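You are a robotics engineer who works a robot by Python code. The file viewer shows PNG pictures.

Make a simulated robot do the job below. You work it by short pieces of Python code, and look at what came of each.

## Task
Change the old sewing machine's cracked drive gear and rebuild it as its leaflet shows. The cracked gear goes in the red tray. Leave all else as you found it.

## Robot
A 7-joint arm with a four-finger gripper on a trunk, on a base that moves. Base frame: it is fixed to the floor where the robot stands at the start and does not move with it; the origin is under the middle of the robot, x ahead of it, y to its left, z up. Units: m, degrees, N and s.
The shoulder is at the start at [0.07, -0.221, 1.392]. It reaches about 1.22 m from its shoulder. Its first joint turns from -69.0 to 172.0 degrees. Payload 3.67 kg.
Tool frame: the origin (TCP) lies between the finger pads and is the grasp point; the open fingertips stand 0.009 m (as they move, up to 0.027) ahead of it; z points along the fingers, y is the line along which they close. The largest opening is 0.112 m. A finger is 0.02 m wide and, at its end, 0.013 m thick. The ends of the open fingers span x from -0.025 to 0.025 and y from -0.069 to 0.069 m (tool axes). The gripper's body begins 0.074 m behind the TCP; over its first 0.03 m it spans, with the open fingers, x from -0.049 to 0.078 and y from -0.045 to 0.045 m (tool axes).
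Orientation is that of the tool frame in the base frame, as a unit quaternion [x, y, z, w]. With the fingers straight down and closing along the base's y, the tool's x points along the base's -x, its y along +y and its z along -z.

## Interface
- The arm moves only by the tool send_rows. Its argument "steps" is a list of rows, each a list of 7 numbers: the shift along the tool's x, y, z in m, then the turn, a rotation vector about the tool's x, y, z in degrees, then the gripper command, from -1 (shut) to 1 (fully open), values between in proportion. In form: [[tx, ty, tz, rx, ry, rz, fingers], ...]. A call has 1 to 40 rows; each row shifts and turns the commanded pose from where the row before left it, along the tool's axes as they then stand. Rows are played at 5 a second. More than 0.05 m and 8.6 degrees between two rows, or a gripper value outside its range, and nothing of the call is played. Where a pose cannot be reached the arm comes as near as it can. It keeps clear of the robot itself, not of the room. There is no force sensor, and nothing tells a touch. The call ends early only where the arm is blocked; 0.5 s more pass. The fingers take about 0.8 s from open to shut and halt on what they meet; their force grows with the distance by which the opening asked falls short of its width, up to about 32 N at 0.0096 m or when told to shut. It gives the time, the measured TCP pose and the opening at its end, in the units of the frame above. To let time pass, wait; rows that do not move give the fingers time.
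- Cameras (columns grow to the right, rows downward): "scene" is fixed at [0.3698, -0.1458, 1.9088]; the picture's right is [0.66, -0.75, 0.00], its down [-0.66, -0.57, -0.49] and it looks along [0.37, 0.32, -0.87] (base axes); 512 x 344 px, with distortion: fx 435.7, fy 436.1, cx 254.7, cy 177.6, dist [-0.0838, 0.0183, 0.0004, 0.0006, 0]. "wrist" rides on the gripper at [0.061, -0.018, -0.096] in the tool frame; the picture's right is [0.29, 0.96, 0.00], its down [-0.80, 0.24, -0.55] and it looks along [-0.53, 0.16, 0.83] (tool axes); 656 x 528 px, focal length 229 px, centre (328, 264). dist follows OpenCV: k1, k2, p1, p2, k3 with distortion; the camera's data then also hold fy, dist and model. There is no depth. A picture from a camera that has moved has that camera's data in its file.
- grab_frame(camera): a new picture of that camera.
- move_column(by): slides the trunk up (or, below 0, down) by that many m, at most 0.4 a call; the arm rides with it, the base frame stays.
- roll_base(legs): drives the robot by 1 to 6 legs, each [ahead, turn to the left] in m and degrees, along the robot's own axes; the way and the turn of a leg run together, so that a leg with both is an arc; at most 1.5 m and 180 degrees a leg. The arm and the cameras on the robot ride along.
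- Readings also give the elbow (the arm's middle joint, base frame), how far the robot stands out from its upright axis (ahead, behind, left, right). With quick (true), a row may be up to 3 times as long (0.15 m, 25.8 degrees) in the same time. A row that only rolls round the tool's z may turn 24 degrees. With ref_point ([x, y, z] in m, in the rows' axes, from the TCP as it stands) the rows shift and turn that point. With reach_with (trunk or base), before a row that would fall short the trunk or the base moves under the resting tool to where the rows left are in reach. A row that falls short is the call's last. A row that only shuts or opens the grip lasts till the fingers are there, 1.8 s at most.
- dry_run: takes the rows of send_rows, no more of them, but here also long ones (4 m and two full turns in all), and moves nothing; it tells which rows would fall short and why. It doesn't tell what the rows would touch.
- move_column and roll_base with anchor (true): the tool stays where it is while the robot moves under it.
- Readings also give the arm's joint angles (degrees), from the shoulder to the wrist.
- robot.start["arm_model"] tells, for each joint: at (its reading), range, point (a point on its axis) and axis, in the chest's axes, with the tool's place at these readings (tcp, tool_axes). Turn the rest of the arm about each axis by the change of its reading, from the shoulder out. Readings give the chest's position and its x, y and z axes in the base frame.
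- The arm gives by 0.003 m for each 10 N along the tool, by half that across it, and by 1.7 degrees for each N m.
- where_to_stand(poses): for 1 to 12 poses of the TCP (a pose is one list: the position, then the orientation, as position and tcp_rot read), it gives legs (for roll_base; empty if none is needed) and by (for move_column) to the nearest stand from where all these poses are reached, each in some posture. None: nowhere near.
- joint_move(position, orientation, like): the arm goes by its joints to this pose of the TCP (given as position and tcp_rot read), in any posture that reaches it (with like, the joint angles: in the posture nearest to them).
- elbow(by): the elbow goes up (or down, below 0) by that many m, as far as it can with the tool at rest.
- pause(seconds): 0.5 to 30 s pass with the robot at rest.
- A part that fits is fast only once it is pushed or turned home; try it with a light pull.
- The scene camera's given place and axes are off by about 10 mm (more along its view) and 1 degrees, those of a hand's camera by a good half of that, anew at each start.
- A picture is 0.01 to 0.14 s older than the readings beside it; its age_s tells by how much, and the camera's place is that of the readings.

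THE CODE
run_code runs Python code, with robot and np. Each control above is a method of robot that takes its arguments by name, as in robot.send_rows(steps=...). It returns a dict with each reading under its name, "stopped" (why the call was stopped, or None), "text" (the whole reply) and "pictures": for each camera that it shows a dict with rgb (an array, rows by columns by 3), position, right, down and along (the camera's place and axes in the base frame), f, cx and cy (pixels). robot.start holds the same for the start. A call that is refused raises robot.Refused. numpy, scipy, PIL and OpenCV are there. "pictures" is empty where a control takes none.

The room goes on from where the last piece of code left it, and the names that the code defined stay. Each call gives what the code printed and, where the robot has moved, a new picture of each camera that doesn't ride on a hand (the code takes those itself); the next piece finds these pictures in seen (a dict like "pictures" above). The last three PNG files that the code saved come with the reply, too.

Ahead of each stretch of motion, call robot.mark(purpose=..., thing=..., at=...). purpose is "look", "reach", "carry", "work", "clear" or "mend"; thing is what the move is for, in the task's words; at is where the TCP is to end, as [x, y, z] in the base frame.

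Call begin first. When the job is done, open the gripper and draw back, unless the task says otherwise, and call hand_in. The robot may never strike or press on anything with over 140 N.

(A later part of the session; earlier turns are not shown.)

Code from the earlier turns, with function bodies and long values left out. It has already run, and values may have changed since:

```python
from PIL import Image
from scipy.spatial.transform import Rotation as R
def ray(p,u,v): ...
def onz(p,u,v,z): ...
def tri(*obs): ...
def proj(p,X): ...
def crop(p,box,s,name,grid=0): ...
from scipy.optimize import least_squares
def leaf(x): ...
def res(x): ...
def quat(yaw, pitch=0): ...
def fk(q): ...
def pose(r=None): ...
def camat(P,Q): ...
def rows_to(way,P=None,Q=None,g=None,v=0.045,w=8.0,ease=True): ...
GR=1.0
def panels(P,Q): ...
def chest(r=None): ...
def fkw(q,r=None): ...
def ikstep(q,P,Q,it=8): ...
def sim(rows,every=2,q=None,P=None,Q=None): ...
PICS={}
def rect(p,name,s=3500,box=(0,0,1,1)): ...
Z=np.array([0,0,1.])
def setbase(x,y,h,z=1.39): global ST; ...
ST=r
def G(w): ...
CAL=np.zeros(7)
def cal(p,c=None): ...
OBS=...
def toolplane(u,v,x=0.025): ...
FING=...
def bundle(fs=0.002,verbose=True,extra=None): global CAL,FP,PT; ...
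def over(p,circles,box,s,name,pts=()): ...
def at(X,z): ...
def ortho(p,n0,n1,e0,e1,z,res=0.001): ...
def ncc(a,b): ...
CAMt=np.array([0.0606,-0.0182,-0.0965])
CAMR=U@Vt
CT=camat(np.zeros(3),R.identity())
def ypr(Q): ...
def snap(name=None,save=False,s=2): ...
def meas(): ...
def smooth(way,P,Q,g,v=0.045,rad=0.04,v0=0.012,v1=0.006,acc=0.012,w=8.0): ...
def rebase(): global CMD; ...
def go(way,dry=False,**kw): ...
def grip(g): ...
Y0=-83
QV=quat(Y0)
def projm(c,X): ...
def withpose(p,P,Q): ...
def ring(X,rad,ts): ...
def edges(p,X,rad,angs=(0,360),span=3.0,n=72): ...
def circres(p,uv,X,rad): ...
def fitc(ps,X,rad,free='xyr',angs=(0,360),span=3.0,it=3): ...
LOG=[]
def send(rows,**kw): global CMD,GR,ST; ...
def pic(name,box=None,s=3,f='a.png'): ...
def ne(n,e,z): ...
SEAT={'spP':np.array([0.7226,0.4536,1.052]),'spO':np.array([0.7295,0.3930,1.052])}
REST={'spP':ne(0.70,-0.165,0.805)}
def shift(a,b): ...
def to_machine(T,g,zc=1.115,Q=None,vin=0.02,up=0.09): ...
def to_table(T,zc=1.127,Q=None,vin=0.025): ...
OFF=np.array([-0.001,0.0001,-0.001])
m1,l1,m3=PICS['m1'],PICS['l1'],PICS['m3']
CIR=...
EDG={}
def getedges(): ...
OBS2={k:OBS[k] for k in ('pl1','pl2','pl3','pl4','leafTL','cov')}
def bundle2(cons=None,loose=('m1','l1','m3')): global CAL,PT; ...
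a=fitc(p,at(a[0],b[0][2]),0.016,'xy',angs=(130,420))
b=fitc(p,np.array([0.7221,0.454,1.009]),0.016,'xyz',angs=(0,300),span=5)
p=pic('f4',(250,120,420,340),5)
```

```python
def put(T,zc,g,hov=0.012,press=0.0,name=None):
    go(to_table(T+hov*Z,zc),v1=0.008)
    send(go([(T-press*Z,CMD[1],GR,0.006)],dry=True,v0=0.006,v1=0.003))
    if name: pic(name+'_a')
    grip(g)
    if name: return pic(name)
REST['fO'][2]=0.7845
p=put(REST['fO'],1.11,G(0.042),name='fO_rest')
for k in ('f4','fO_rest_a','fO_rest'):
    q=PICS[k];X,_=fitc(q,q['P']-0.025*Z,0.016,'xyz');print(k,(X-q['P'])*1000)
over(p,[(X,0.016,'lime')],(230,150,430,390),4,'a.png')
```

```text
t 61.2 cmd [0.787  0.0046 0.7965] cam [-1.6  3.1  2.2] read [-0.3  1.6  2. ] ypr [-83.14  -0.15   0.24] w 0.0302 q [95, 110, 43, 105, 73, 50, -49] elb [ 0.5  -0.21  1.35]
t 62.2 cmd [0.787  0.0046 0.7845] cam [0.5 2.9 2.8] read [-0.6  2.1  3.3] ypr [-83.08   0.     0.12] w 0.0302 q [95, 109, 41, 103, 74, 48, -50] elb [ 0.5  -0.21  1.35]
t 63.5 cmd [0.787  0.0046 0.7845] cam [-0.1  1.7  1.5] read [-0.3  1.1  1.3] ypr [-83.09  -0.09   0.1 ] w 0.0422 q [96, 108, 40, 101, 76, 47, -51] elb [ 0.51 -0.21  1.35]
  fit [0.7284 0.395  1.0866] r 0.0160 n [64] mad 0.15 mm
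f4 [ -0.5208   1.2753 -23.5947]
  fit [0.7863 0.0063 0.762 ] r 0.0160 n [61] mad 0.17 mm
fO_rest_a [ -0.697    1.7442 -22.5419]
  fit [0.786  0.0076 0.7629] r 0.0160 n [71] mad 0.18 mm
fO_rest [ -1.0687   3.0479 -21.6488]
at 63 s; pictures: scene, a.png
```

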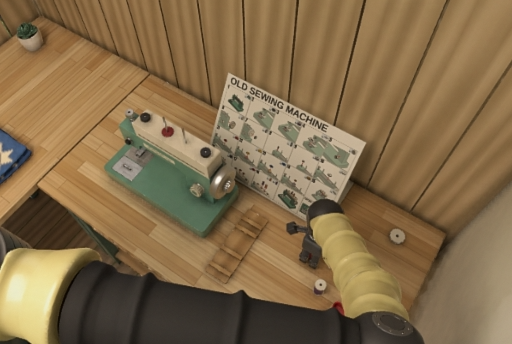

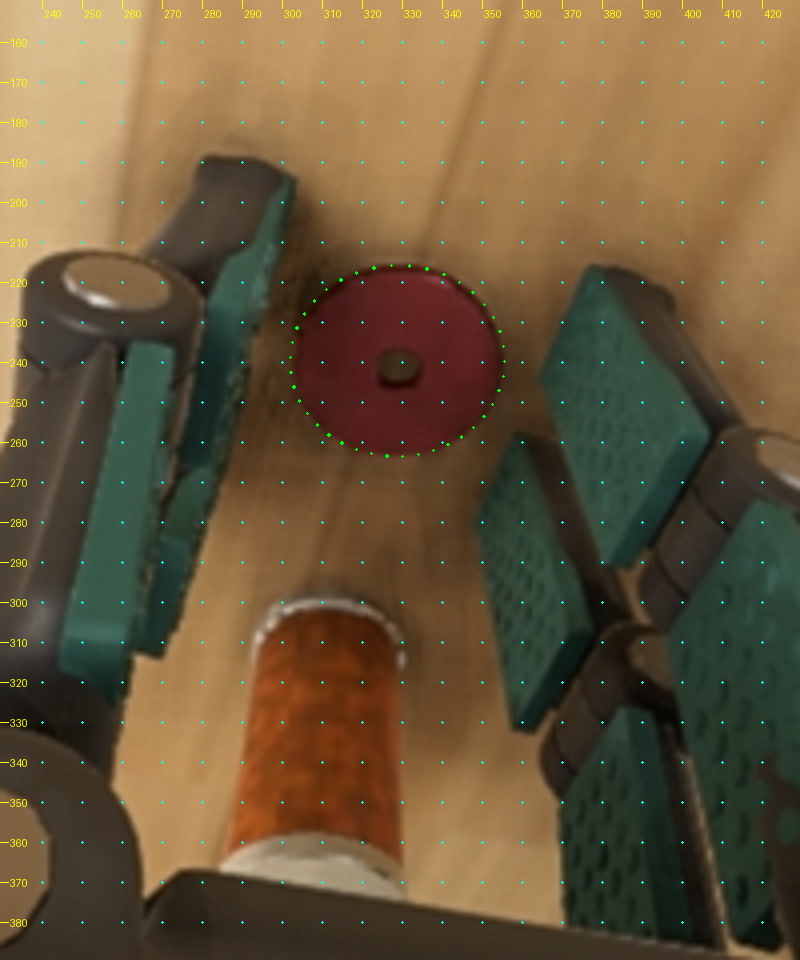

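```python
SEAT['fP']=np.array([0.7218,0.4540,1.0352])
robot.mark(purpose="reach",thing="second felt",at=SEAT['fP'].tolist())
go(to_machine(SEAT['fP']+0.012*Z,G(0.042)))
p=pic('f5')
b=fitc(p,np.array([0.713,0.529,1.0214]),0.0133,'xyz',span=5)
a=fitc(p,np.array([0.7222,0.454,1.010]),0.016,'xyz',angs=(130,420))
a=fitc(p,np.array([0.7222,0.454,1.010]),0.016,'xy',angs=(130,420))
for k in ('g1','spP_held','spP_up'): fitc(PICS[k],np.array([0.713,0.529,1.0214]),0.0133,'xyz',span=5)
over(p,[(*a,'lime'),(*b,'lime')],(250,50,450,370),3,'a.png')
```

```text
t 68.9 cmd [0.7218 0.454  1.0472] cam [-0.9  1.8  0.4] read [-1.2  1.3  1.7] ypr [-83.09  -0.06   0.06] w 0.0422 q [96, 79, 69, 124, 82, 76, -4] elb [ 0.7  -0.01  1.39]
  fit [0.7135 0.5277 1.0188] r 0.0133 n [72] mad 0.17 mm
  fit [0.7221 0.4536 1.0103] r 0.0160 n [66] mad 0.11 mm
  fit [0.7222 0.4534 1.01  ] r 0.0160 n [65] mad 0.09 mm
  fit [0.7131 0.5292 1.0223] r 0.0133 n [72] mad 0.16 mm
  fit [0.7127 0.529  1.0208] r 0.0133 n [72] mad 0.17 mm
  fit [0.7127 0.5291 1.0194] r 0.0133 n [71] mad 0.17 mm
at 69 s; pictures: scene, a.png
```

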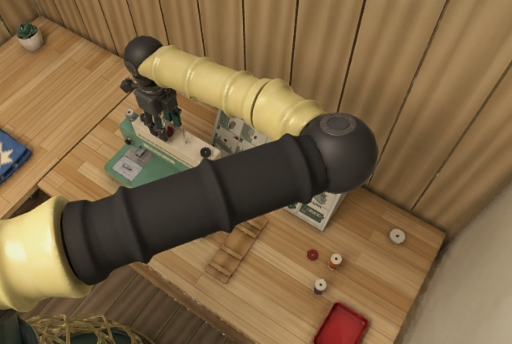

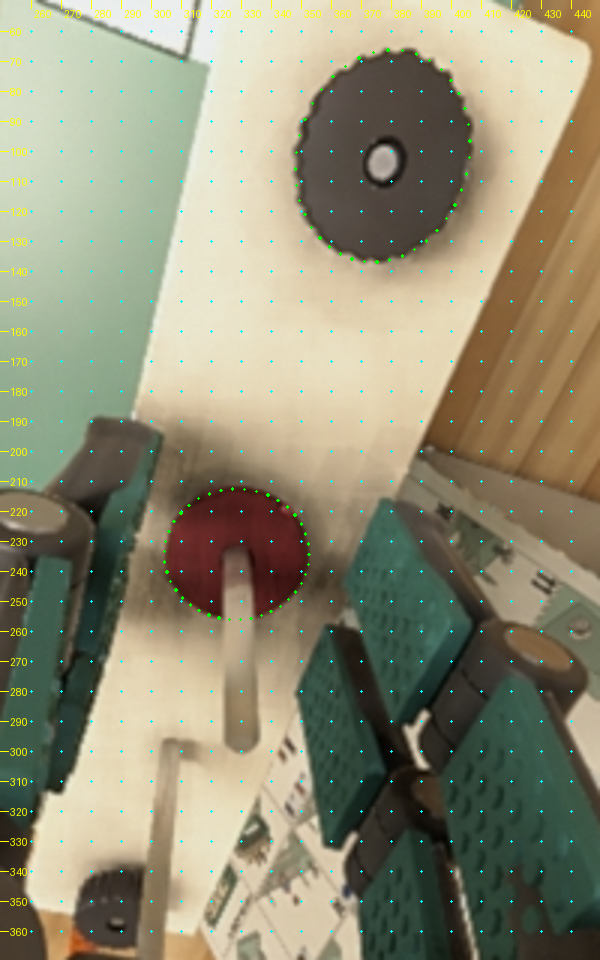

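```python
def sync(k=0.75):
    global CMD
    P,Q,Pm,Qm,Pr,Qr=LOG[-1]
    Qa=R.concatenate([Qm,Qr]).mean();dq=(Qa*Q.inv()).as_rotvec()
    CMD=(P+k*((Pm+Pr)/2-P),R.from_rotvec(0.4*dq)*Q)
sync()
SEAT.update(spP=np.array([0.7213,0.4540,1.051]),spO=np.array([0.7283,0.3938,1.051]),fP=np.array([0.7212,0.4541,1.0345]),fO=np.array([0.7282,0.3940,1.0345]))
REST.update(spP=np.array([0.717,-0.0654,0.7979]),spO=np.array([0.8004,-0.0546,0.7977]),fO=np.array([0.7868,0.006,0.7857]))
send(go([(SEAT['fP'],QV,GR,0.006)],dry=True,v0=0.006,v1=0.003)+[[0,0,0,0,0,0,G(0.024)]])
p=pic('f6');a=fitc(p,np.array([0.7212,0.454,1.009]),0.016,'xyz',angs=(130,420))
REST['fP']=ne(0.70,-0.105,0.7857)
robot.mark(purpose="carry",thing="second felt",at=REST['fP'].tolist())
assert ST['gripper_width']>0.028
go([(SEAT['fP']+0.075*Z,QV,GR,0.014)],v0=0.004)
p=pic('f7',(250,120,420,340),4);a=fitc(p,p['P']-0.024*Z,0.016,'xyz');print((a[0]-p['P'])*1000)
```

```text
t 70.4 cmd [0.7212 0.4541 1.0345] cam [-0.5  0.1  0.3] read [-0.4 -0.6  2.4] ypr [-83.1   -0.12  -0.  ] w 0.0302 q [95, 78, 68, 124, 81, 75, -4] elb [ 0.71 -0.01  1.39]
  fit [0.7213 0.4541 1.0098] r 0.0160 n [59] mad 0.20 mm
t 72.0 cmd [0.7212 0.4541 1.1095] cam [ 0.7 -0.9 -1. ] read [ 0.6 -1.2  0.3] ypr [-83.03   0.     0.12] w 0.0302 q [101, 80, 71, 126, 86, 82, -5] elb [ 0.7  -0.02  1.4 ]
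  fit [0.7208 0.4548 1.0858] r 0.0160 n [64] mad 0.15 mm
[ -0.3652   0.7208 -23.7358]
at 72 s; pictures: scene, a.png
```

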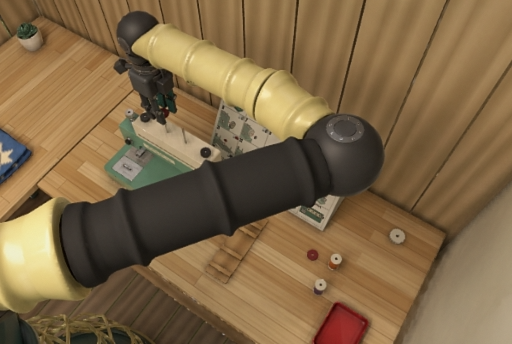

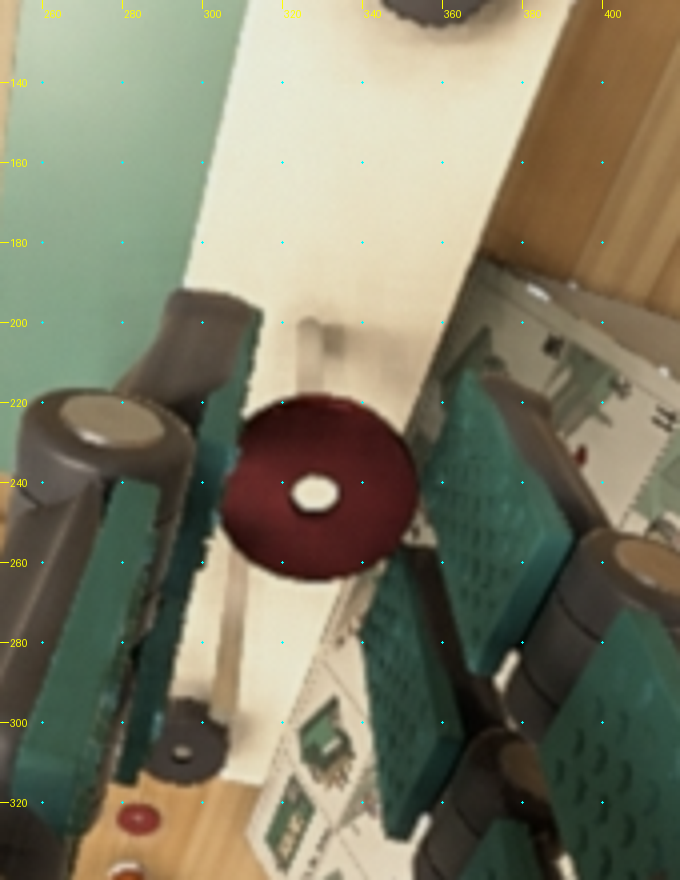

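```python
def put(T,zc,g,hov=0.012,press=0.0,name=None):
    go(to_table(T+hov*Z,zc,Q=CMD[1] if abs(ypr(CMD[1])[0]-Y0)<2 and False else None),v1=0.008);sync()
    send(go([(T-press*Z,QV,GR,0.006)],dry=True,v0=0.006,v1=0.003))
    if name: pic(name+'_a')
    grip(g)
    if name: return pic(name)
p=put(REST['fP'],1.112,G(0.042),name='fP_rest')
X,_=fitc(p,p['P']-0.024*Z,0.016,'xyz');print((X-p['P'])*1000)
SEAT['nR']=np.array([0.7351,0.3320,1.037]);SEAT['nL']=np.array([0.7120,0.5292,1.037])
robot.mark(purpose="reach",thing="right cover nut",at=SEAT['nR'].tolist())
YS=-248
way=[(CMD[0]+0.09*Z,quat(-100),GR,0.03,0.035),(np.array([0.735,0.19,1.09]),quat(-195),G(0.04),None,0.08),(at(SEAT['nR'],1.09),quat(-240),G(0.038),None,0.02),(SEAT['nR']+0.02*Z,quat(YS),G(0.038),0.02)]
rows=go(way,dry=True);sim(rows,4);print(len(rows),robot.dry_run(steps=rows)['text'])
```

```text
t 76.6 cmd [ 0.7078 -0.0066  0.7977] cam [ 0.1  0.4 -0.9] read [-1.1 -0.5 -0.1] ypr [-83.05   0.02   0.06] w 0.0302 q [97, 118, 40, 110, 67, 50, -49] elb [ 0.43 -0.24  1.34]
t 78.2 cmd [ 0.7078 -0.0066  0.7857] cam [ 1.3 -0.5  0.5] read [ 0.4 -0.3  2.2] ypr [-83.02   0.05   0.08] w 0.0302 q [98, 117, 37, 108, 69, 49, -50] elb [ 0.44 -0.24  1.34]
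t 78.8 cmd [ 0.7078 -0.0066  0.7857] cam [ 2.8 -0.5  0.5] read [1.2 0.2 1.3] ypr [-83.     0.01  -0.01] w 0.0419 q [98, 117, 38, 108, 69, 49, -50] elb [ 0.44 -0.24  1.34]
  fit [ 0.7062 -0.0046  0.7636] r 0.0160 n [70] mad 0.22 mm
[ -1.589    1.9675 -22.1231]
1 [ 0.709 -0.006  0.805] [ 97. 119.  40. 109.  69.  51. -48.] elb [ 0.43 -0.24  1.34] 0.0
5 [0.712 0.019 0.905] [ 96. 124.  54. 118.  71.  65. -23.] elb [ 0.38 -0.26  1.34] 0.0
9 [0.721 0.085 0.977] [101. 123.  59. 124.  73.  76.  15.] elb [ 0.4  -0.25  1.33] 0.0
13 [0.73  0.15  1.048] [106. 119.  63. 128.  76.  85.  54.] elb [ 0.44 -0.23  1.32] 0.0
17 [0.736 0.231 1.089] [111. 110.  63. 129.  80.  89.  95.] elb [ 0.52 -0.2   1.33] 0.0
21 [0.736 0.327 1.089] [113.  97.  58. 128.  82.  84. 138.] elb [ 0.61 -0.13  1.36] 0.0
23 [0.736 0.332 1.059] [111.  95.  55. 127.  80.  80. 148.] elb [ 0.62 -0.13  1.37] 0.0
23 every row is in reach
at 79 s; pictures: scene
```

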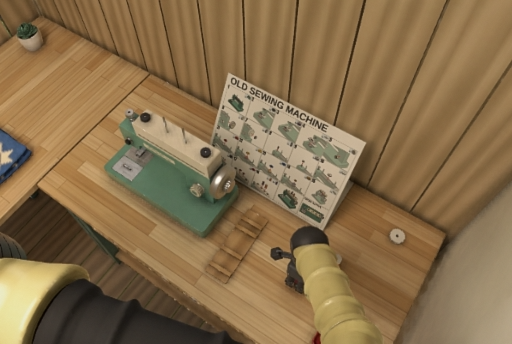

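```python
REST['fP']=REST['fP']+np.array([0.0005,0,0])
YS=-256
way[-1]=(SEAT['nR']+0.018*Z,quat(YS),G(0.038),0.02)
go(way);sync()
p=pic('n1')
a=fitc(p,at(SEAT['nR'],1.020),0.0133,'xy',angs=(0,190),span=5);b=fitc(p,a[0],0.0133,'xyz',angs=(-30,220))
over(p,[(*a,'lime'),(at(a[0],1.008),0.0133,'red')],(230,130,430,380),4,'a.png');print(ST['text'])
```

```text
t 84.2 cmd [0.7351 0.332  1.055 ] cam [ 0.9  0.2 -1. ] read [0.7 0.3 1. ] ypr [104.38   0.08  -0.28] w 0.0384 q [111, 95, 54, 128, 79, 80, 156] elb [ 0.62 -0.12  1.37]
  fit [0.735 0.332 1.02 ] r 0.0133 n [72] mad 0.17 mm
  fit [0.7352 0.3318 1.0203] r 0.0133 n [70] mad 0.18 mm
clock: 84.2
position: [0.7358, 0.3323, 1.056]
tcp_rot: [0.791, -0.612, 0.003, 0.0]
gripper_width: 0.0384
joint angles: [111.4, 95.0, 54.1, 127.5, 79.3, 79.8, 155.8]
elbow: [0.6168, -0.1222, 1.3685]
joints allow a turn about the tool's z of: [10.0, -320.0]
trunk travel left (down, up): [-0.84, 0.0]
robot x, y, heading: [0.0396, 0.3419, 45.9]
stands out: [0.532, 0.28, 0.3, 0.827]
chest position: [0.0402, 0.3446, 1.3944]
chest axes: [[0.6944, 0.7196, 0.0001], [-0.7196, 0.6944, 0.0007], [0.0005, -0.0006, 1.0]]
at 84 s; pictures: scene, a.png
```

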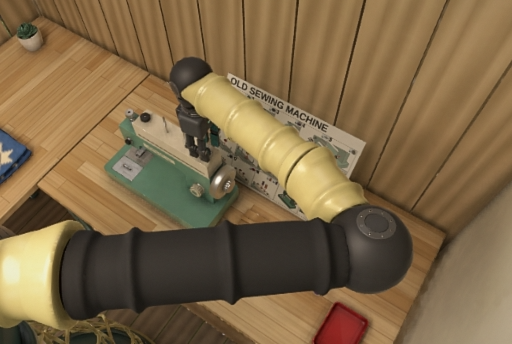

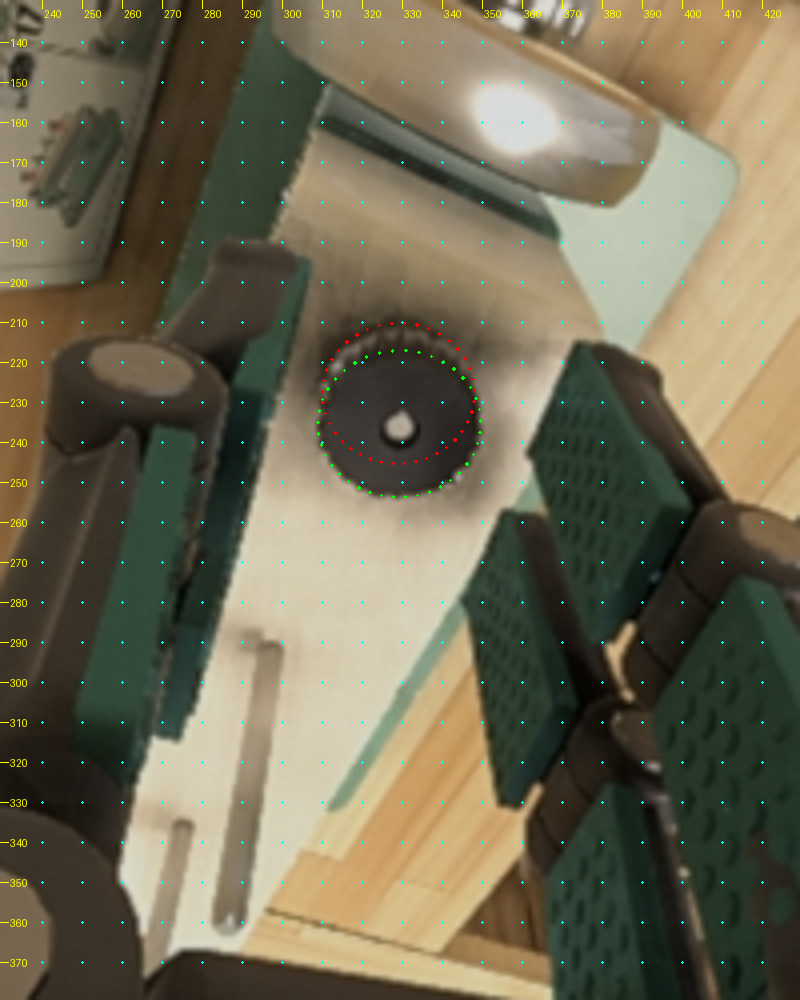

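```python
QS=quat(YS)
send(go([(SEAT['nR'],QS,GR,0.008)],dry=True,v0=0.006,v1=0.004)+[[0,0,0,0,0,0,G(0.012)]])
pic('n2')
robot.mark(purpose="work",thing="right cover nut",at=SEAT['nR'].tolist())
def roll(a,step=22):  # a>0: anticlockwise seen from above
    n=int(np.ceil(abs(a)/step));return [[0,0,0,0,0,-a/n,GR]]*n
send([[0,0,-0.001,0,0,0,GR],[0,0,0,0,0,-10,GR]]+roll(110))
pic('n3')
def strip(ks,box,s,f='a.png'):
    ims=[]
    for k in ks: crop(PICS[k],box,s,'tmp.jpg',grid=10);ims.append(np.array(Image.open('tmp.jpg')))
    Image.fromarray(np.hstack(ims)).save(f)
strip(['n2','n3'],(280,195,380,295),6)
```

```text
t 85.6 cmd [0.7351 0.332  1.037 ] cam [ 0.1  0.3 -1.2] read [-0.6  0.1 -1. ] ypr [103.82   0.09  -0.13] w 0.0233 q [110, 94, 53, 127, 78, 78, 157] elb [ 0.62 -0.12  1.37]
t 87.5 cmd [0.7351 0.332  1.038 ] cam [ 1.3 -1.5 -1.8] read [-0.6 -0.3 -1.7] ypr [-135.93    0.06   -0.2 ] w 0.0233 q [111, 95, 52, 127, 78, 78, 36] elb [ 0.62 -0.12  1.37]
at 87 s; pictures: scene, a.png
```

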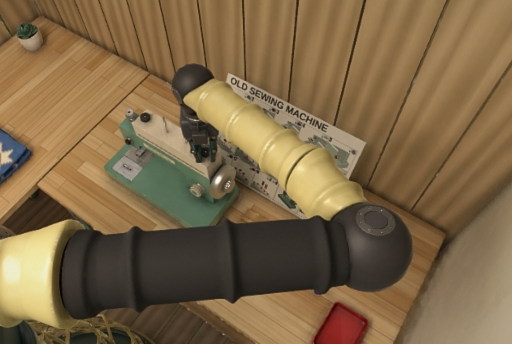

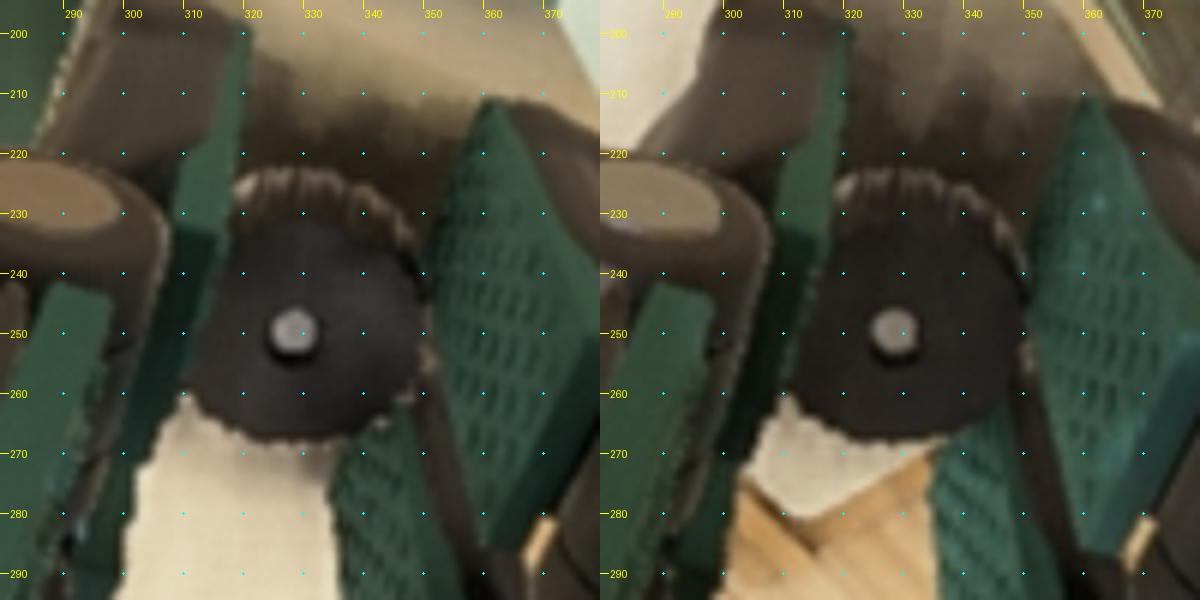

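```python
send(roll(198))
pic('n4')
strip(['n2','n3','n4'],(290,205,370,285),6);print(ST['text'])
```

```text
t 89.6 cmd [0.7351 0.332  1.038 ] cam [ 0.   2.2 -0.4] read [ 1.4 -0.3 -1.6] ypr [62.17 -0.1  -0.17] w 0.0233 q [112, 94, 51, 127, 78, 78, -162] elb [ 0.62 -0.12  1.37]
clock: 89.6
position: [0.7365, 0.3317, 1.0364]
tcp_rot: [-0.517, 0.856, -0.002, 0.0]
gripper_width: 0.0233
joint angles: [111.9, 94.5, 51.4, 127.0, 78.1, 77.7, -161.8]
elbow: [0.619, -0.1202, 1.3665]
joints allow a turn about the tool's z of: [330.0, -10.0]
trunk travel left (down, up): [-0.84, 0.0]
robot x, y, heading: [0.0396, 0.3418, 45.9]
stands out: [0.533, 0.28, 0.3, 0.827]
chest position: [0.0413, 0.345, 1.3951]
chest axes: [[0.6945, 0.7195, -0.0004], [-0.7195, 0.6945, 0.0009], [0.0009, -0.0003, 1.0]]
at 90 s; pictures: scene, a.png
```

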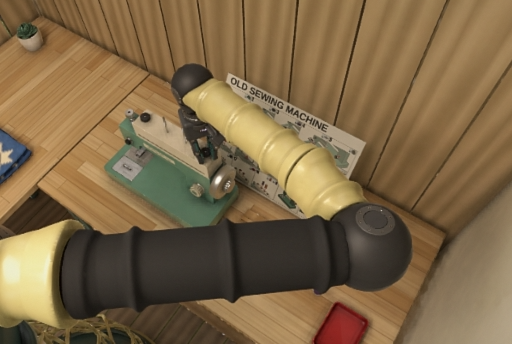

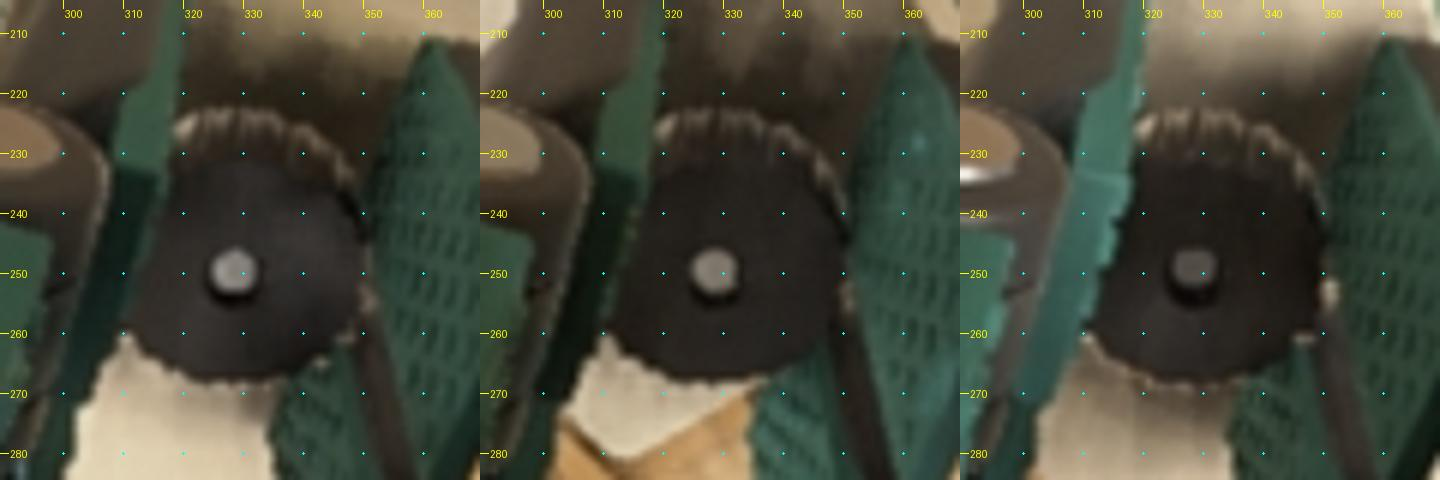

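```python
send([[0,0,-0.003,0,0,0,GR]])
pic('n5')
strip(['n2','n4','n5'],(290,205,370,285),6)
```

```text
t 90.0 cmd [0.7351 0.332  1.041 ] cam [-0.   2.2 -3.4] read [ 1.4 -0.3 -4.6] ypr [62.16 -0.13 -0.23] w 0.0233 q [112, 95, 51, 127, 78, 78, -162] elb [ 0.62 -0.12  1.37]
at 90 s; pictures: scene, a.png
```

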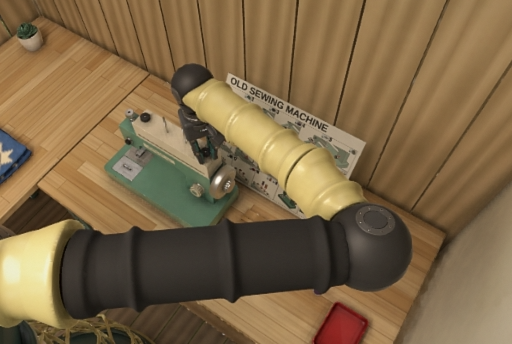

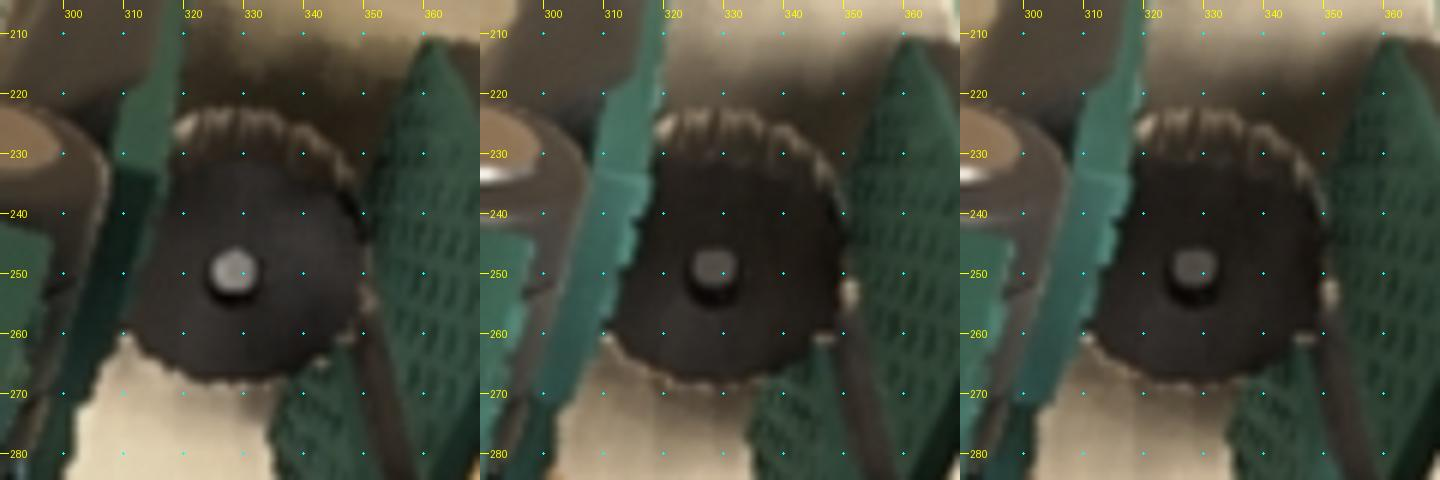

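```python
def rolls(a,g,step=23):
    n=int(np.ceil(abs(a)/step));return [[0,0,0,0,0,-a/n,g]]*n
GO,GC=G(0.035),G(0.012)
def restroke(dz_down,a=318,pull=0.003):
    send([[0,0,dz_down,0,0,0,GC],[0,0,0,0,0,0,GO]]+rolls(-a,GO)+[[0,0,0,0,0,0,GC]])
    pic('_a')
    send([[0,0,-pull,0,0,0,GC]]+rolls(a,GC))
restroke(0.003)
pic('n6')
strip(['n5','_a','n6'],(290,205,370,285),6)
```

```text
t 94.5 cmd [0.7351 0.332  1.038 ] cam [ 1.4 -1.7 -1. ] read [-1.  -0.7 -0.1] ypr [103.99  -0.1    0.22] w 0.0233 q [117, 95, 47, 127, 78, 78, 156] elb [ 0.62 -0.12  1.36]
t 98.0 cmd [0.7351 0.332  1.041 ] cam [-0.3 -0.5 -2.3] read [ 0.2  0.5 -1.2] ypr [62.04  0.1   0.34] w 0.0233 q [116, 95, 48, 127, 79, 78, -162] elb [ 0.61 -0.12  1.36]
at 98 s; pictures: scene, a.png
```

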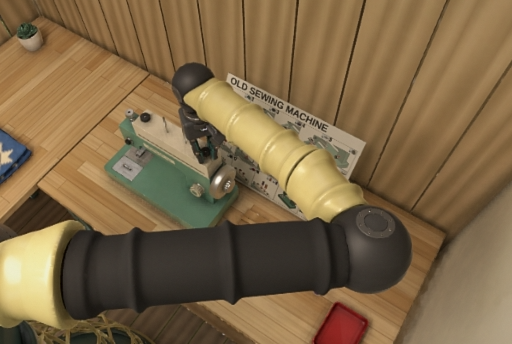

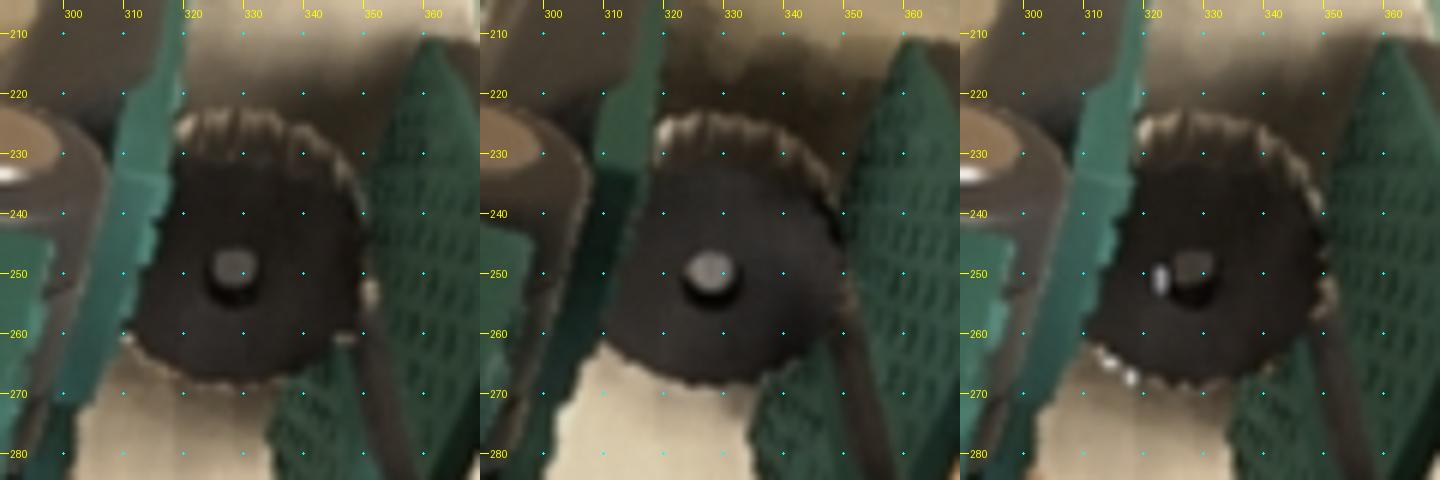

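```python
send([[0,0,-0.0025,0,0,0,GR]])
pic('n7')
strip(['n5','n6','n7'],(290,205,370,285),6)
```

```text
t 98.5 cmd [0.7351 0.332  1.0435] cam [-0.4 -0.5 -4.8] read [ 0.2  0.4 -3.7] ypr [61.99  0.04  0.35] w 0.0233 q [116, 95, 48, 127, 78, 78, -162] elb [ 0.61 -0.12  1.36]
at 99 s; pictures: scene, a.png
```

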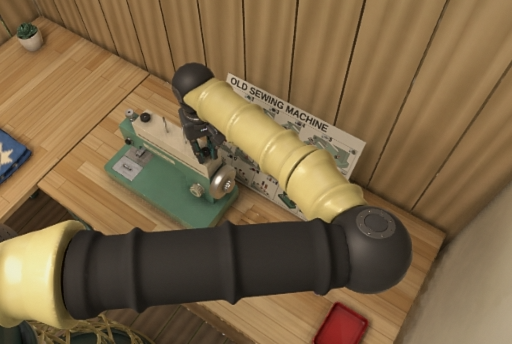

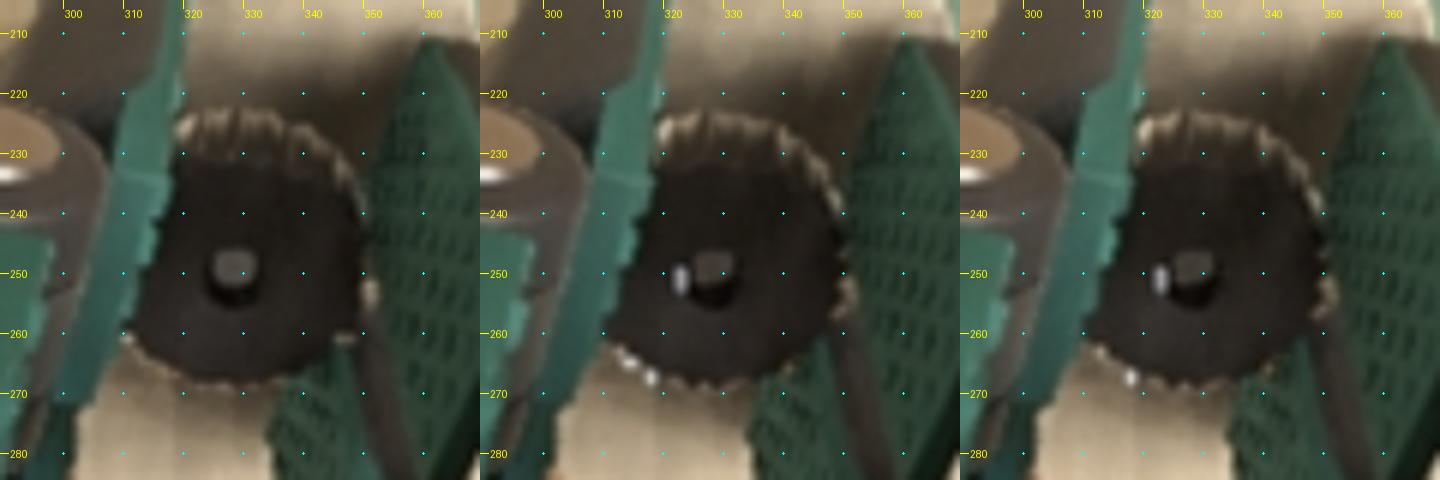

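```python
restroke(0.0045,pull=0.0045)
pic('n8')
strip(['n7','_a','n8'],(290,205,370,285),6)
```

```text
t 103.1 cmd [0.7351 0.332  1.039 ] cam [1.9 1.  2.1] read [0.8 0.3 2. ] ypr [103.89  -0.32   0.08] w 0.0228 q [116, 95, 48, 127, 79, 79, 156] elb [ 0.62 -0.13  1.36]
t 106.7 cmd [0.7351 0.332  1.0435] cam [ 0.5 -0.6 -1.5] read [ 0.1 -1.  -0.7] ypr [62.32 -0.15  0.22] w 0.0228 q [116, 95, 49, 127, 79, 79, -162] elb [ 0.62 -0.13  1.37]
at 107 s; pictures: scene, a.png
```

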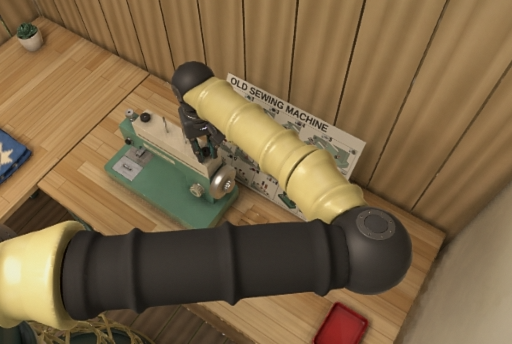

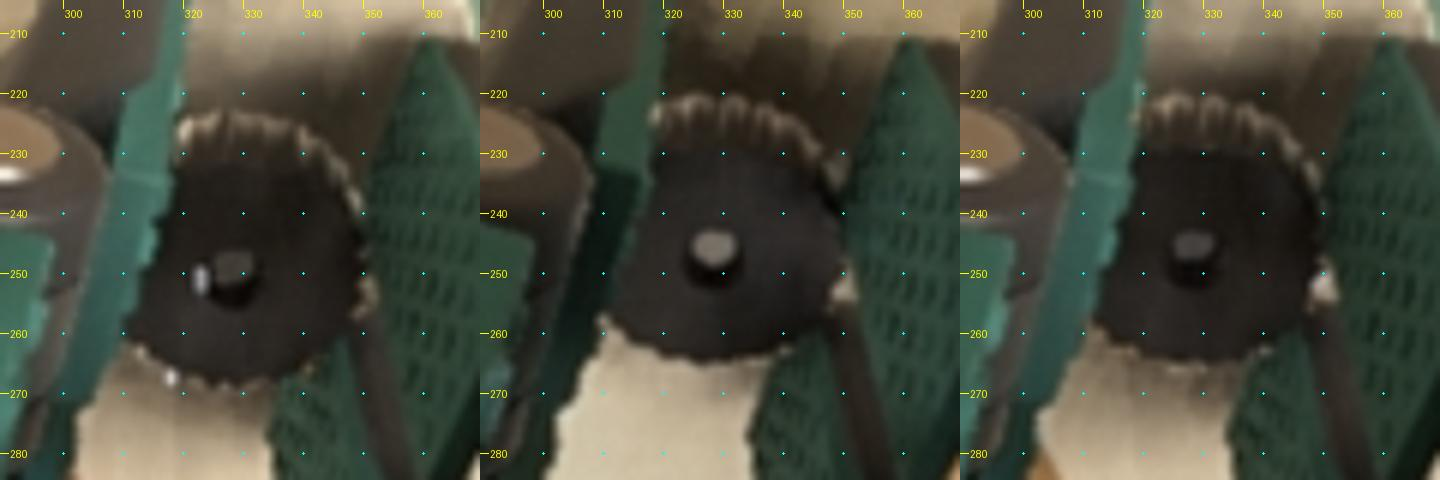

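```python
def now():
    P,Q,Pm,Qm,Pr,Qr=LOG[-1];return (Pm+Pr)/2
def stroke_off(X,zg,a=318,pull=0.004):
    d=CMD[0][2]-now()[2]
    send([[0,0,float(np.clip(d,0,0.004)),0,0,0,GC],[0,0,0,0,0,0,GO]]+rolls(-a,GO));sync()
    send(go([(at(X,zg),quat(YS),GO)],dry=True,v0=0.01,v1=0.01)+[[0,0,0,0,0,0,GC]]);z0=now()[2]
    pic('_a')
    send([[0,0,-pull,0,0,0,GC]]+rolls(a,GC));z1=now()[2]
    print('RISE %.1f mm'%((z1-z0)*1000));return z1-z0
NS=3
r_=stroke_off(SEAT['nR'],1.037+0.00115*NS);NS+=1
pic('n9')
strip(['n8','_a','n9'],(290,205,370,285),6)
```

```text
t 111.3 cmd [0.7351 0.332  1.0424] cam [-0.6 -0.5  0.5] read [-0.4  1.3  0.1] ypr [104.29  -0.15   0.05] w 0.035 q [120, 95, 45, 127, 78, 79, 156] elb [ 0.62 -0.12  1.36]
t 112.2 cmd [0.7351 0.332  1.0404] cam [-0.1  0.  -0.1] read [0.9 0.5 0.9] ypr [104.28  -0.1   -0.09] w 0.0231 q [120, 95, 45, 127, 78, 79, 156] elb [ 0.62 -0.12  1.36]
t 115.7 cmd [0.7351 0.332  1.0444] cam [-0.3 -1.1 -2.9] read [ 1.6  1.2 -2.9] ypr [61.77 -0.07  0.21] w 0.0231 q [115, 95, 49, 127, 79, 79, -162] elb [ 0.62 -0.12  1.36]
RISE 0.7 mm
at 116 s; pictures: scene, a.png
```

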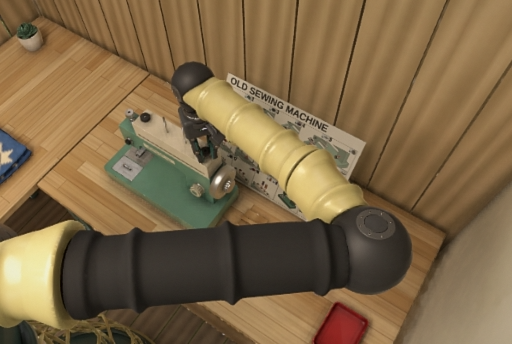

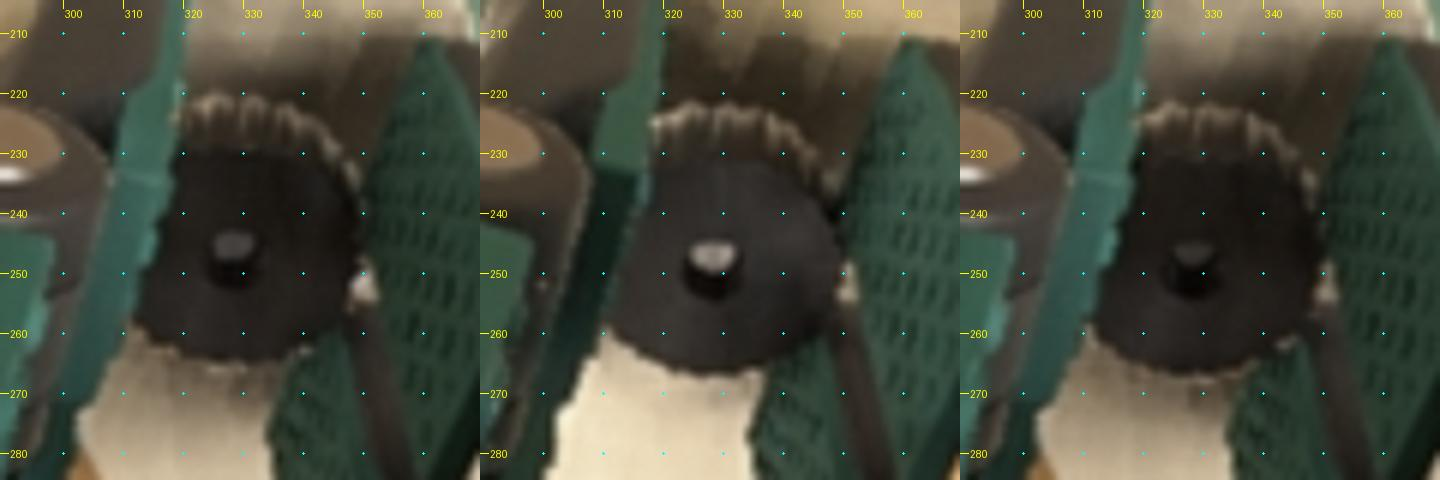

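```python
import io,contextlib
def quiet(f,*a,**k):
    b=io.StringIO()
    try:
        with contextlib.redirect_stdout(b): return f(*a,**k)
    except Exception:
        print(b.getvalue());raise
ks=[]
for i in range(4):
    r_=quiet(stroke_off,SEAT['nR'],1.0365+0.0008*NS);NS+=1
    print(NS,'rise',round(r_*1000,1),'z',now(),ST['gripper_width'],ST['joint angles'])
    pic('nn%d'%NS);ks.append('nn%d'%NS)
    if r_>0.0021:break
strip(ks,(290,205,370,285),4)
```

```text
5 rise 4.4 z [0.7349 0.3315 1.0435] 0.0231 [114.5, 95.2, 49.9, 127.4, 78.3, 78.8, -162.1]
at 124 s; pictures: scene, a.png
```

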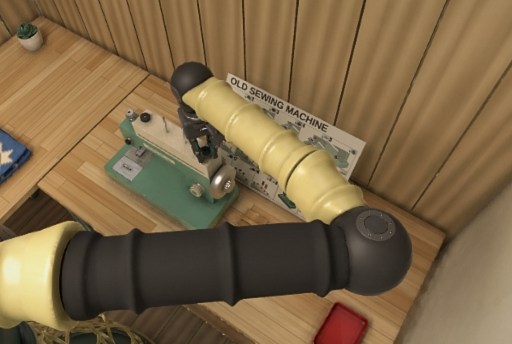

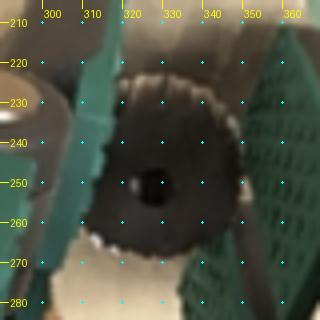

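```python
REST['nR']=ne(0.78,-0.048,0.7872)
robot.mark(purpose="carry",thing="right cover nut",at=REST['nR'].tolist())
sync()
go([(at(SEAT['nR'],1.068),CMD[1],GR,0.012)],v0=0.004,v1=0.012)
p=pic('n10',(230,130,430,380),3)
assert now()[2]>1.064 and ST['gripper_width']>0.02
```

```text
t 124.9 cmd [0.7351 0.332  1.068 ] cam [ 0.4 -0.8 -0.7] read [-0.8  0.2  0.8] ypr [61.97 -0.25 -0.  ] w 0.0231 q [116, 96, 52, 128, 80, 82, -162] elb [ 0.61 -0.13  1.36]
at 125 s; pictures: scene, a.png
```

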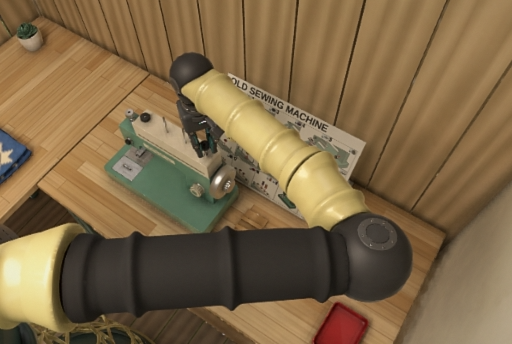

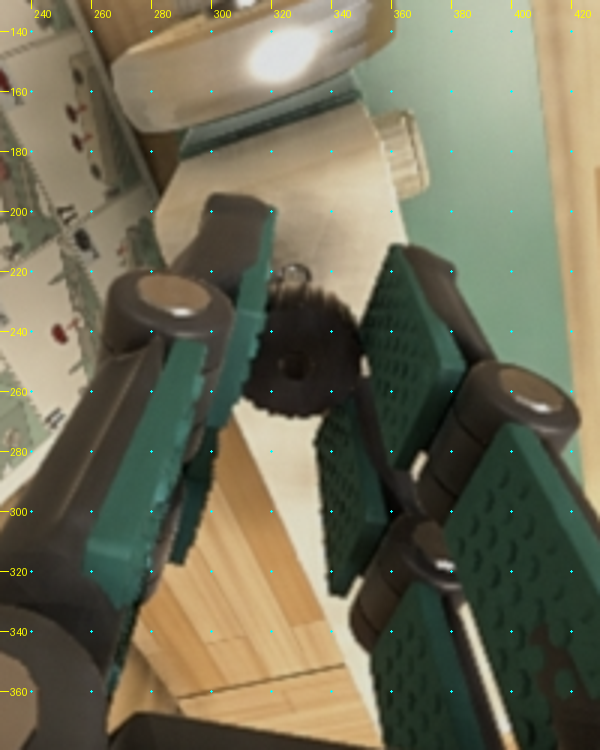

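```python
def put(T,zc,g,hov=0.012,press=0.0,name=None,Q=None,Qmid=None):
    Q=Q or QV
    go([(np.array([0.735,0.19,zc]),Qmid or Q,GR,None,0.08),(T+(hov+0.08)*Z,Q,GR,None,0.05),(T+hov*Z,Q,GR,0.025)],v1=0.008);sync()
    send(go([(T-press*Z,Q,GR,0.006)],dry=True,v0=0.006,v1=0.003))
    if name: pic(name+'_a')
    grip(g)
    if name: return pic(name)
p=put(REST['nR'],1.068,G(0.038),name='nR_rest',Qmid=quat(15))
X,_=fitc(p,p['P']-0.016*Z,0.0133,'xy',angs=(170,380));print((X-p['P'])*1000)
crop(p,(230,150,430,390),3,'a.png',grid=20)
robot.mark(purpose="reach",thing="left cover nut",at=SEAT['nL'].tolist())
YS=-240
way=[(CMD[0]+0.09*Z,quat(-95),GR,0.03,0.035),(np.array([0.735,0.20,1.12]),quat(-165),GR,None,0.08),(at(SEAT['nL'],1.12),quat(-230),GR,None,0.025),(SEAT['nL']+0.022*Z,quat(YS),G(0.036),0.02)]
rows=go(way,dry=True);sim(rows,8);print(len(rows),robot.dry_run(steps=rows)['text'])
print(tri((cal(m3),361.5,126),(cal(m1),433,256.5)));crop(m1,(405,225,455,285),8,'b.png',grid=10);crop(PICS['spP_up'],(300,0,440,130),4,'c.png',grid=10)
```

```text
t 129.9 cmd [0.7791 0.061  0.7992] cam [-0.7 -1.1 -2.2] read [-0.5 -1.1  0. ] ypr [-82.99  -0.17  -0.12] w 0.0231 q [128, 125, 30, 104, 62, 71, -56] elb [ 0.42 -0.21  1.19]
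t 130.7 cmd [0.7791 0.061  0.7872] cam [-0.4 -1.7  2.8] read [-1.  -0.7  0.8] ypr [-82.89  -0.21  -0.09] w 0.0231 q [129, 126, 29, 103, 61, 71, -56] elb [ 0.42 -0.21  1.19]
t 131.3 cmd [0.7791 0.061  0.7872] cam [-1.5 -0.1  1.6] read [-2.5 -0.2 -0.6] ypr [-82.91  -0.19  -0.22] w 0.0382 q [129, 126, 29, 103, 61, 71, -56] elb [ 0.42 -0.21  1.19]
  fit [0.7794 0.0606 0.7712] r 0.0133 n [72] mad 0.26 mm
[  0.3549  -0.4247 -16.    ]
1 [0.777 0.061 0.804] [128. 126.  31. 105.  61.  73. -54.] elb [ 0.41 -0.21  1.19] 0.0
9 [0.75  0.149 1.029] [134. 127.  49. 125.  68. 101.  10.] elb [ 0.43 -0.2   1.18] 0.0
17 [0.72  0.391 1.119] [163.  77.   3. 129.  91.  71. 110.] elb [ 0.66 -0.06  1.5 ] 0.0
24 [0.71  0.529 1.058] [129.  54.  25. 121.  95.  53. 158.] elb [0.73 0.14 1.57] 0.0
24 every row is in reach
(array([0.7084, 0.5955, 0.9596]), [0.0024, 0.0024])
at 131 s; pictures: scene, a.png, b.png, c.png
```

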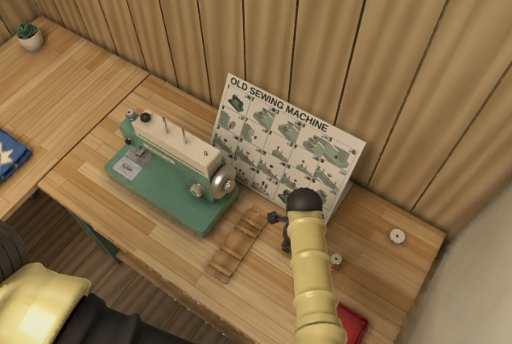

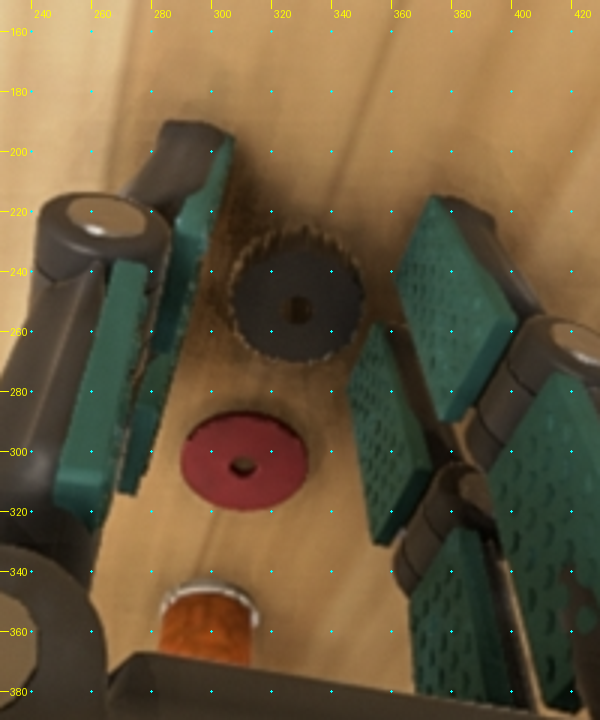

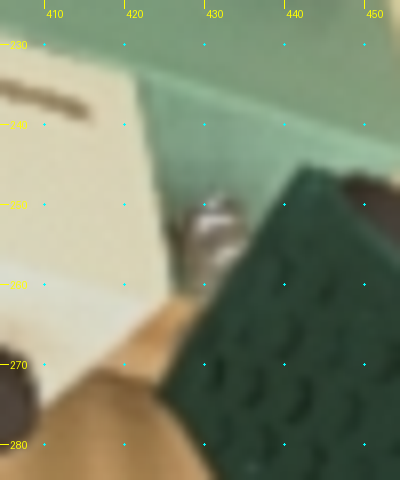

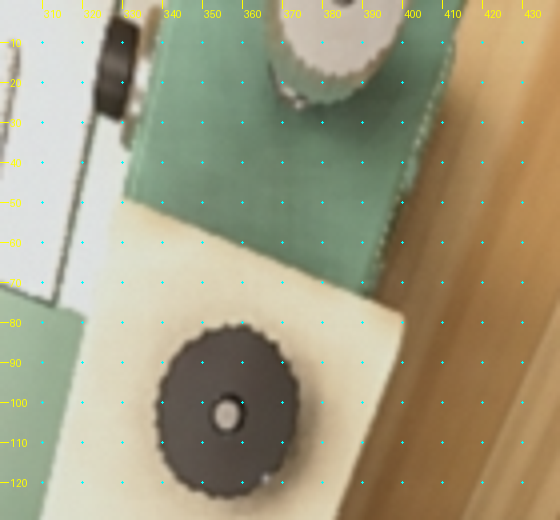

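```python
REST['nR']=np.array([0.7777,0.0606,0.7875])
go(way);sync();print([l for l in ST['text'].split('\n') if 'allow' in l])
p=pic('nl1')
a=fitc(p,at(SEAT['nL'],1.020),0.0133,'xy',angs=(-20,200),span=5);b=fitc(p,a[0],0.0133,'xyz',angs=(-20,220))
over(p,[(*a,'lime'),(at(a[0],1.008),0.0133,'red')],(230,60,450,380),3,'a.png')
```

```text
t 136.6 cmd [0.712  0.5292 1.059 ] cam [-2.   0.2 -0.7] read [-0.9  1.9  2.5] ypr [119.96   0.25   0.08] w 0.0368 q [120, 62, 39, 121, 90, 64, 159] elb [0.74 0.1  1.5 ]
["joints allow a turn about the tool's z of: [10.0, -330.0]"]
  fit [0.7131 0.5286 1.02  ] r 0.0133 n [72] mad 0.19 mm
  fit [0.7132 0.5286 1.0202] r 0.0133 n [70] mad 0.19 mm
at 137 s; pictures: scene, a.png
```

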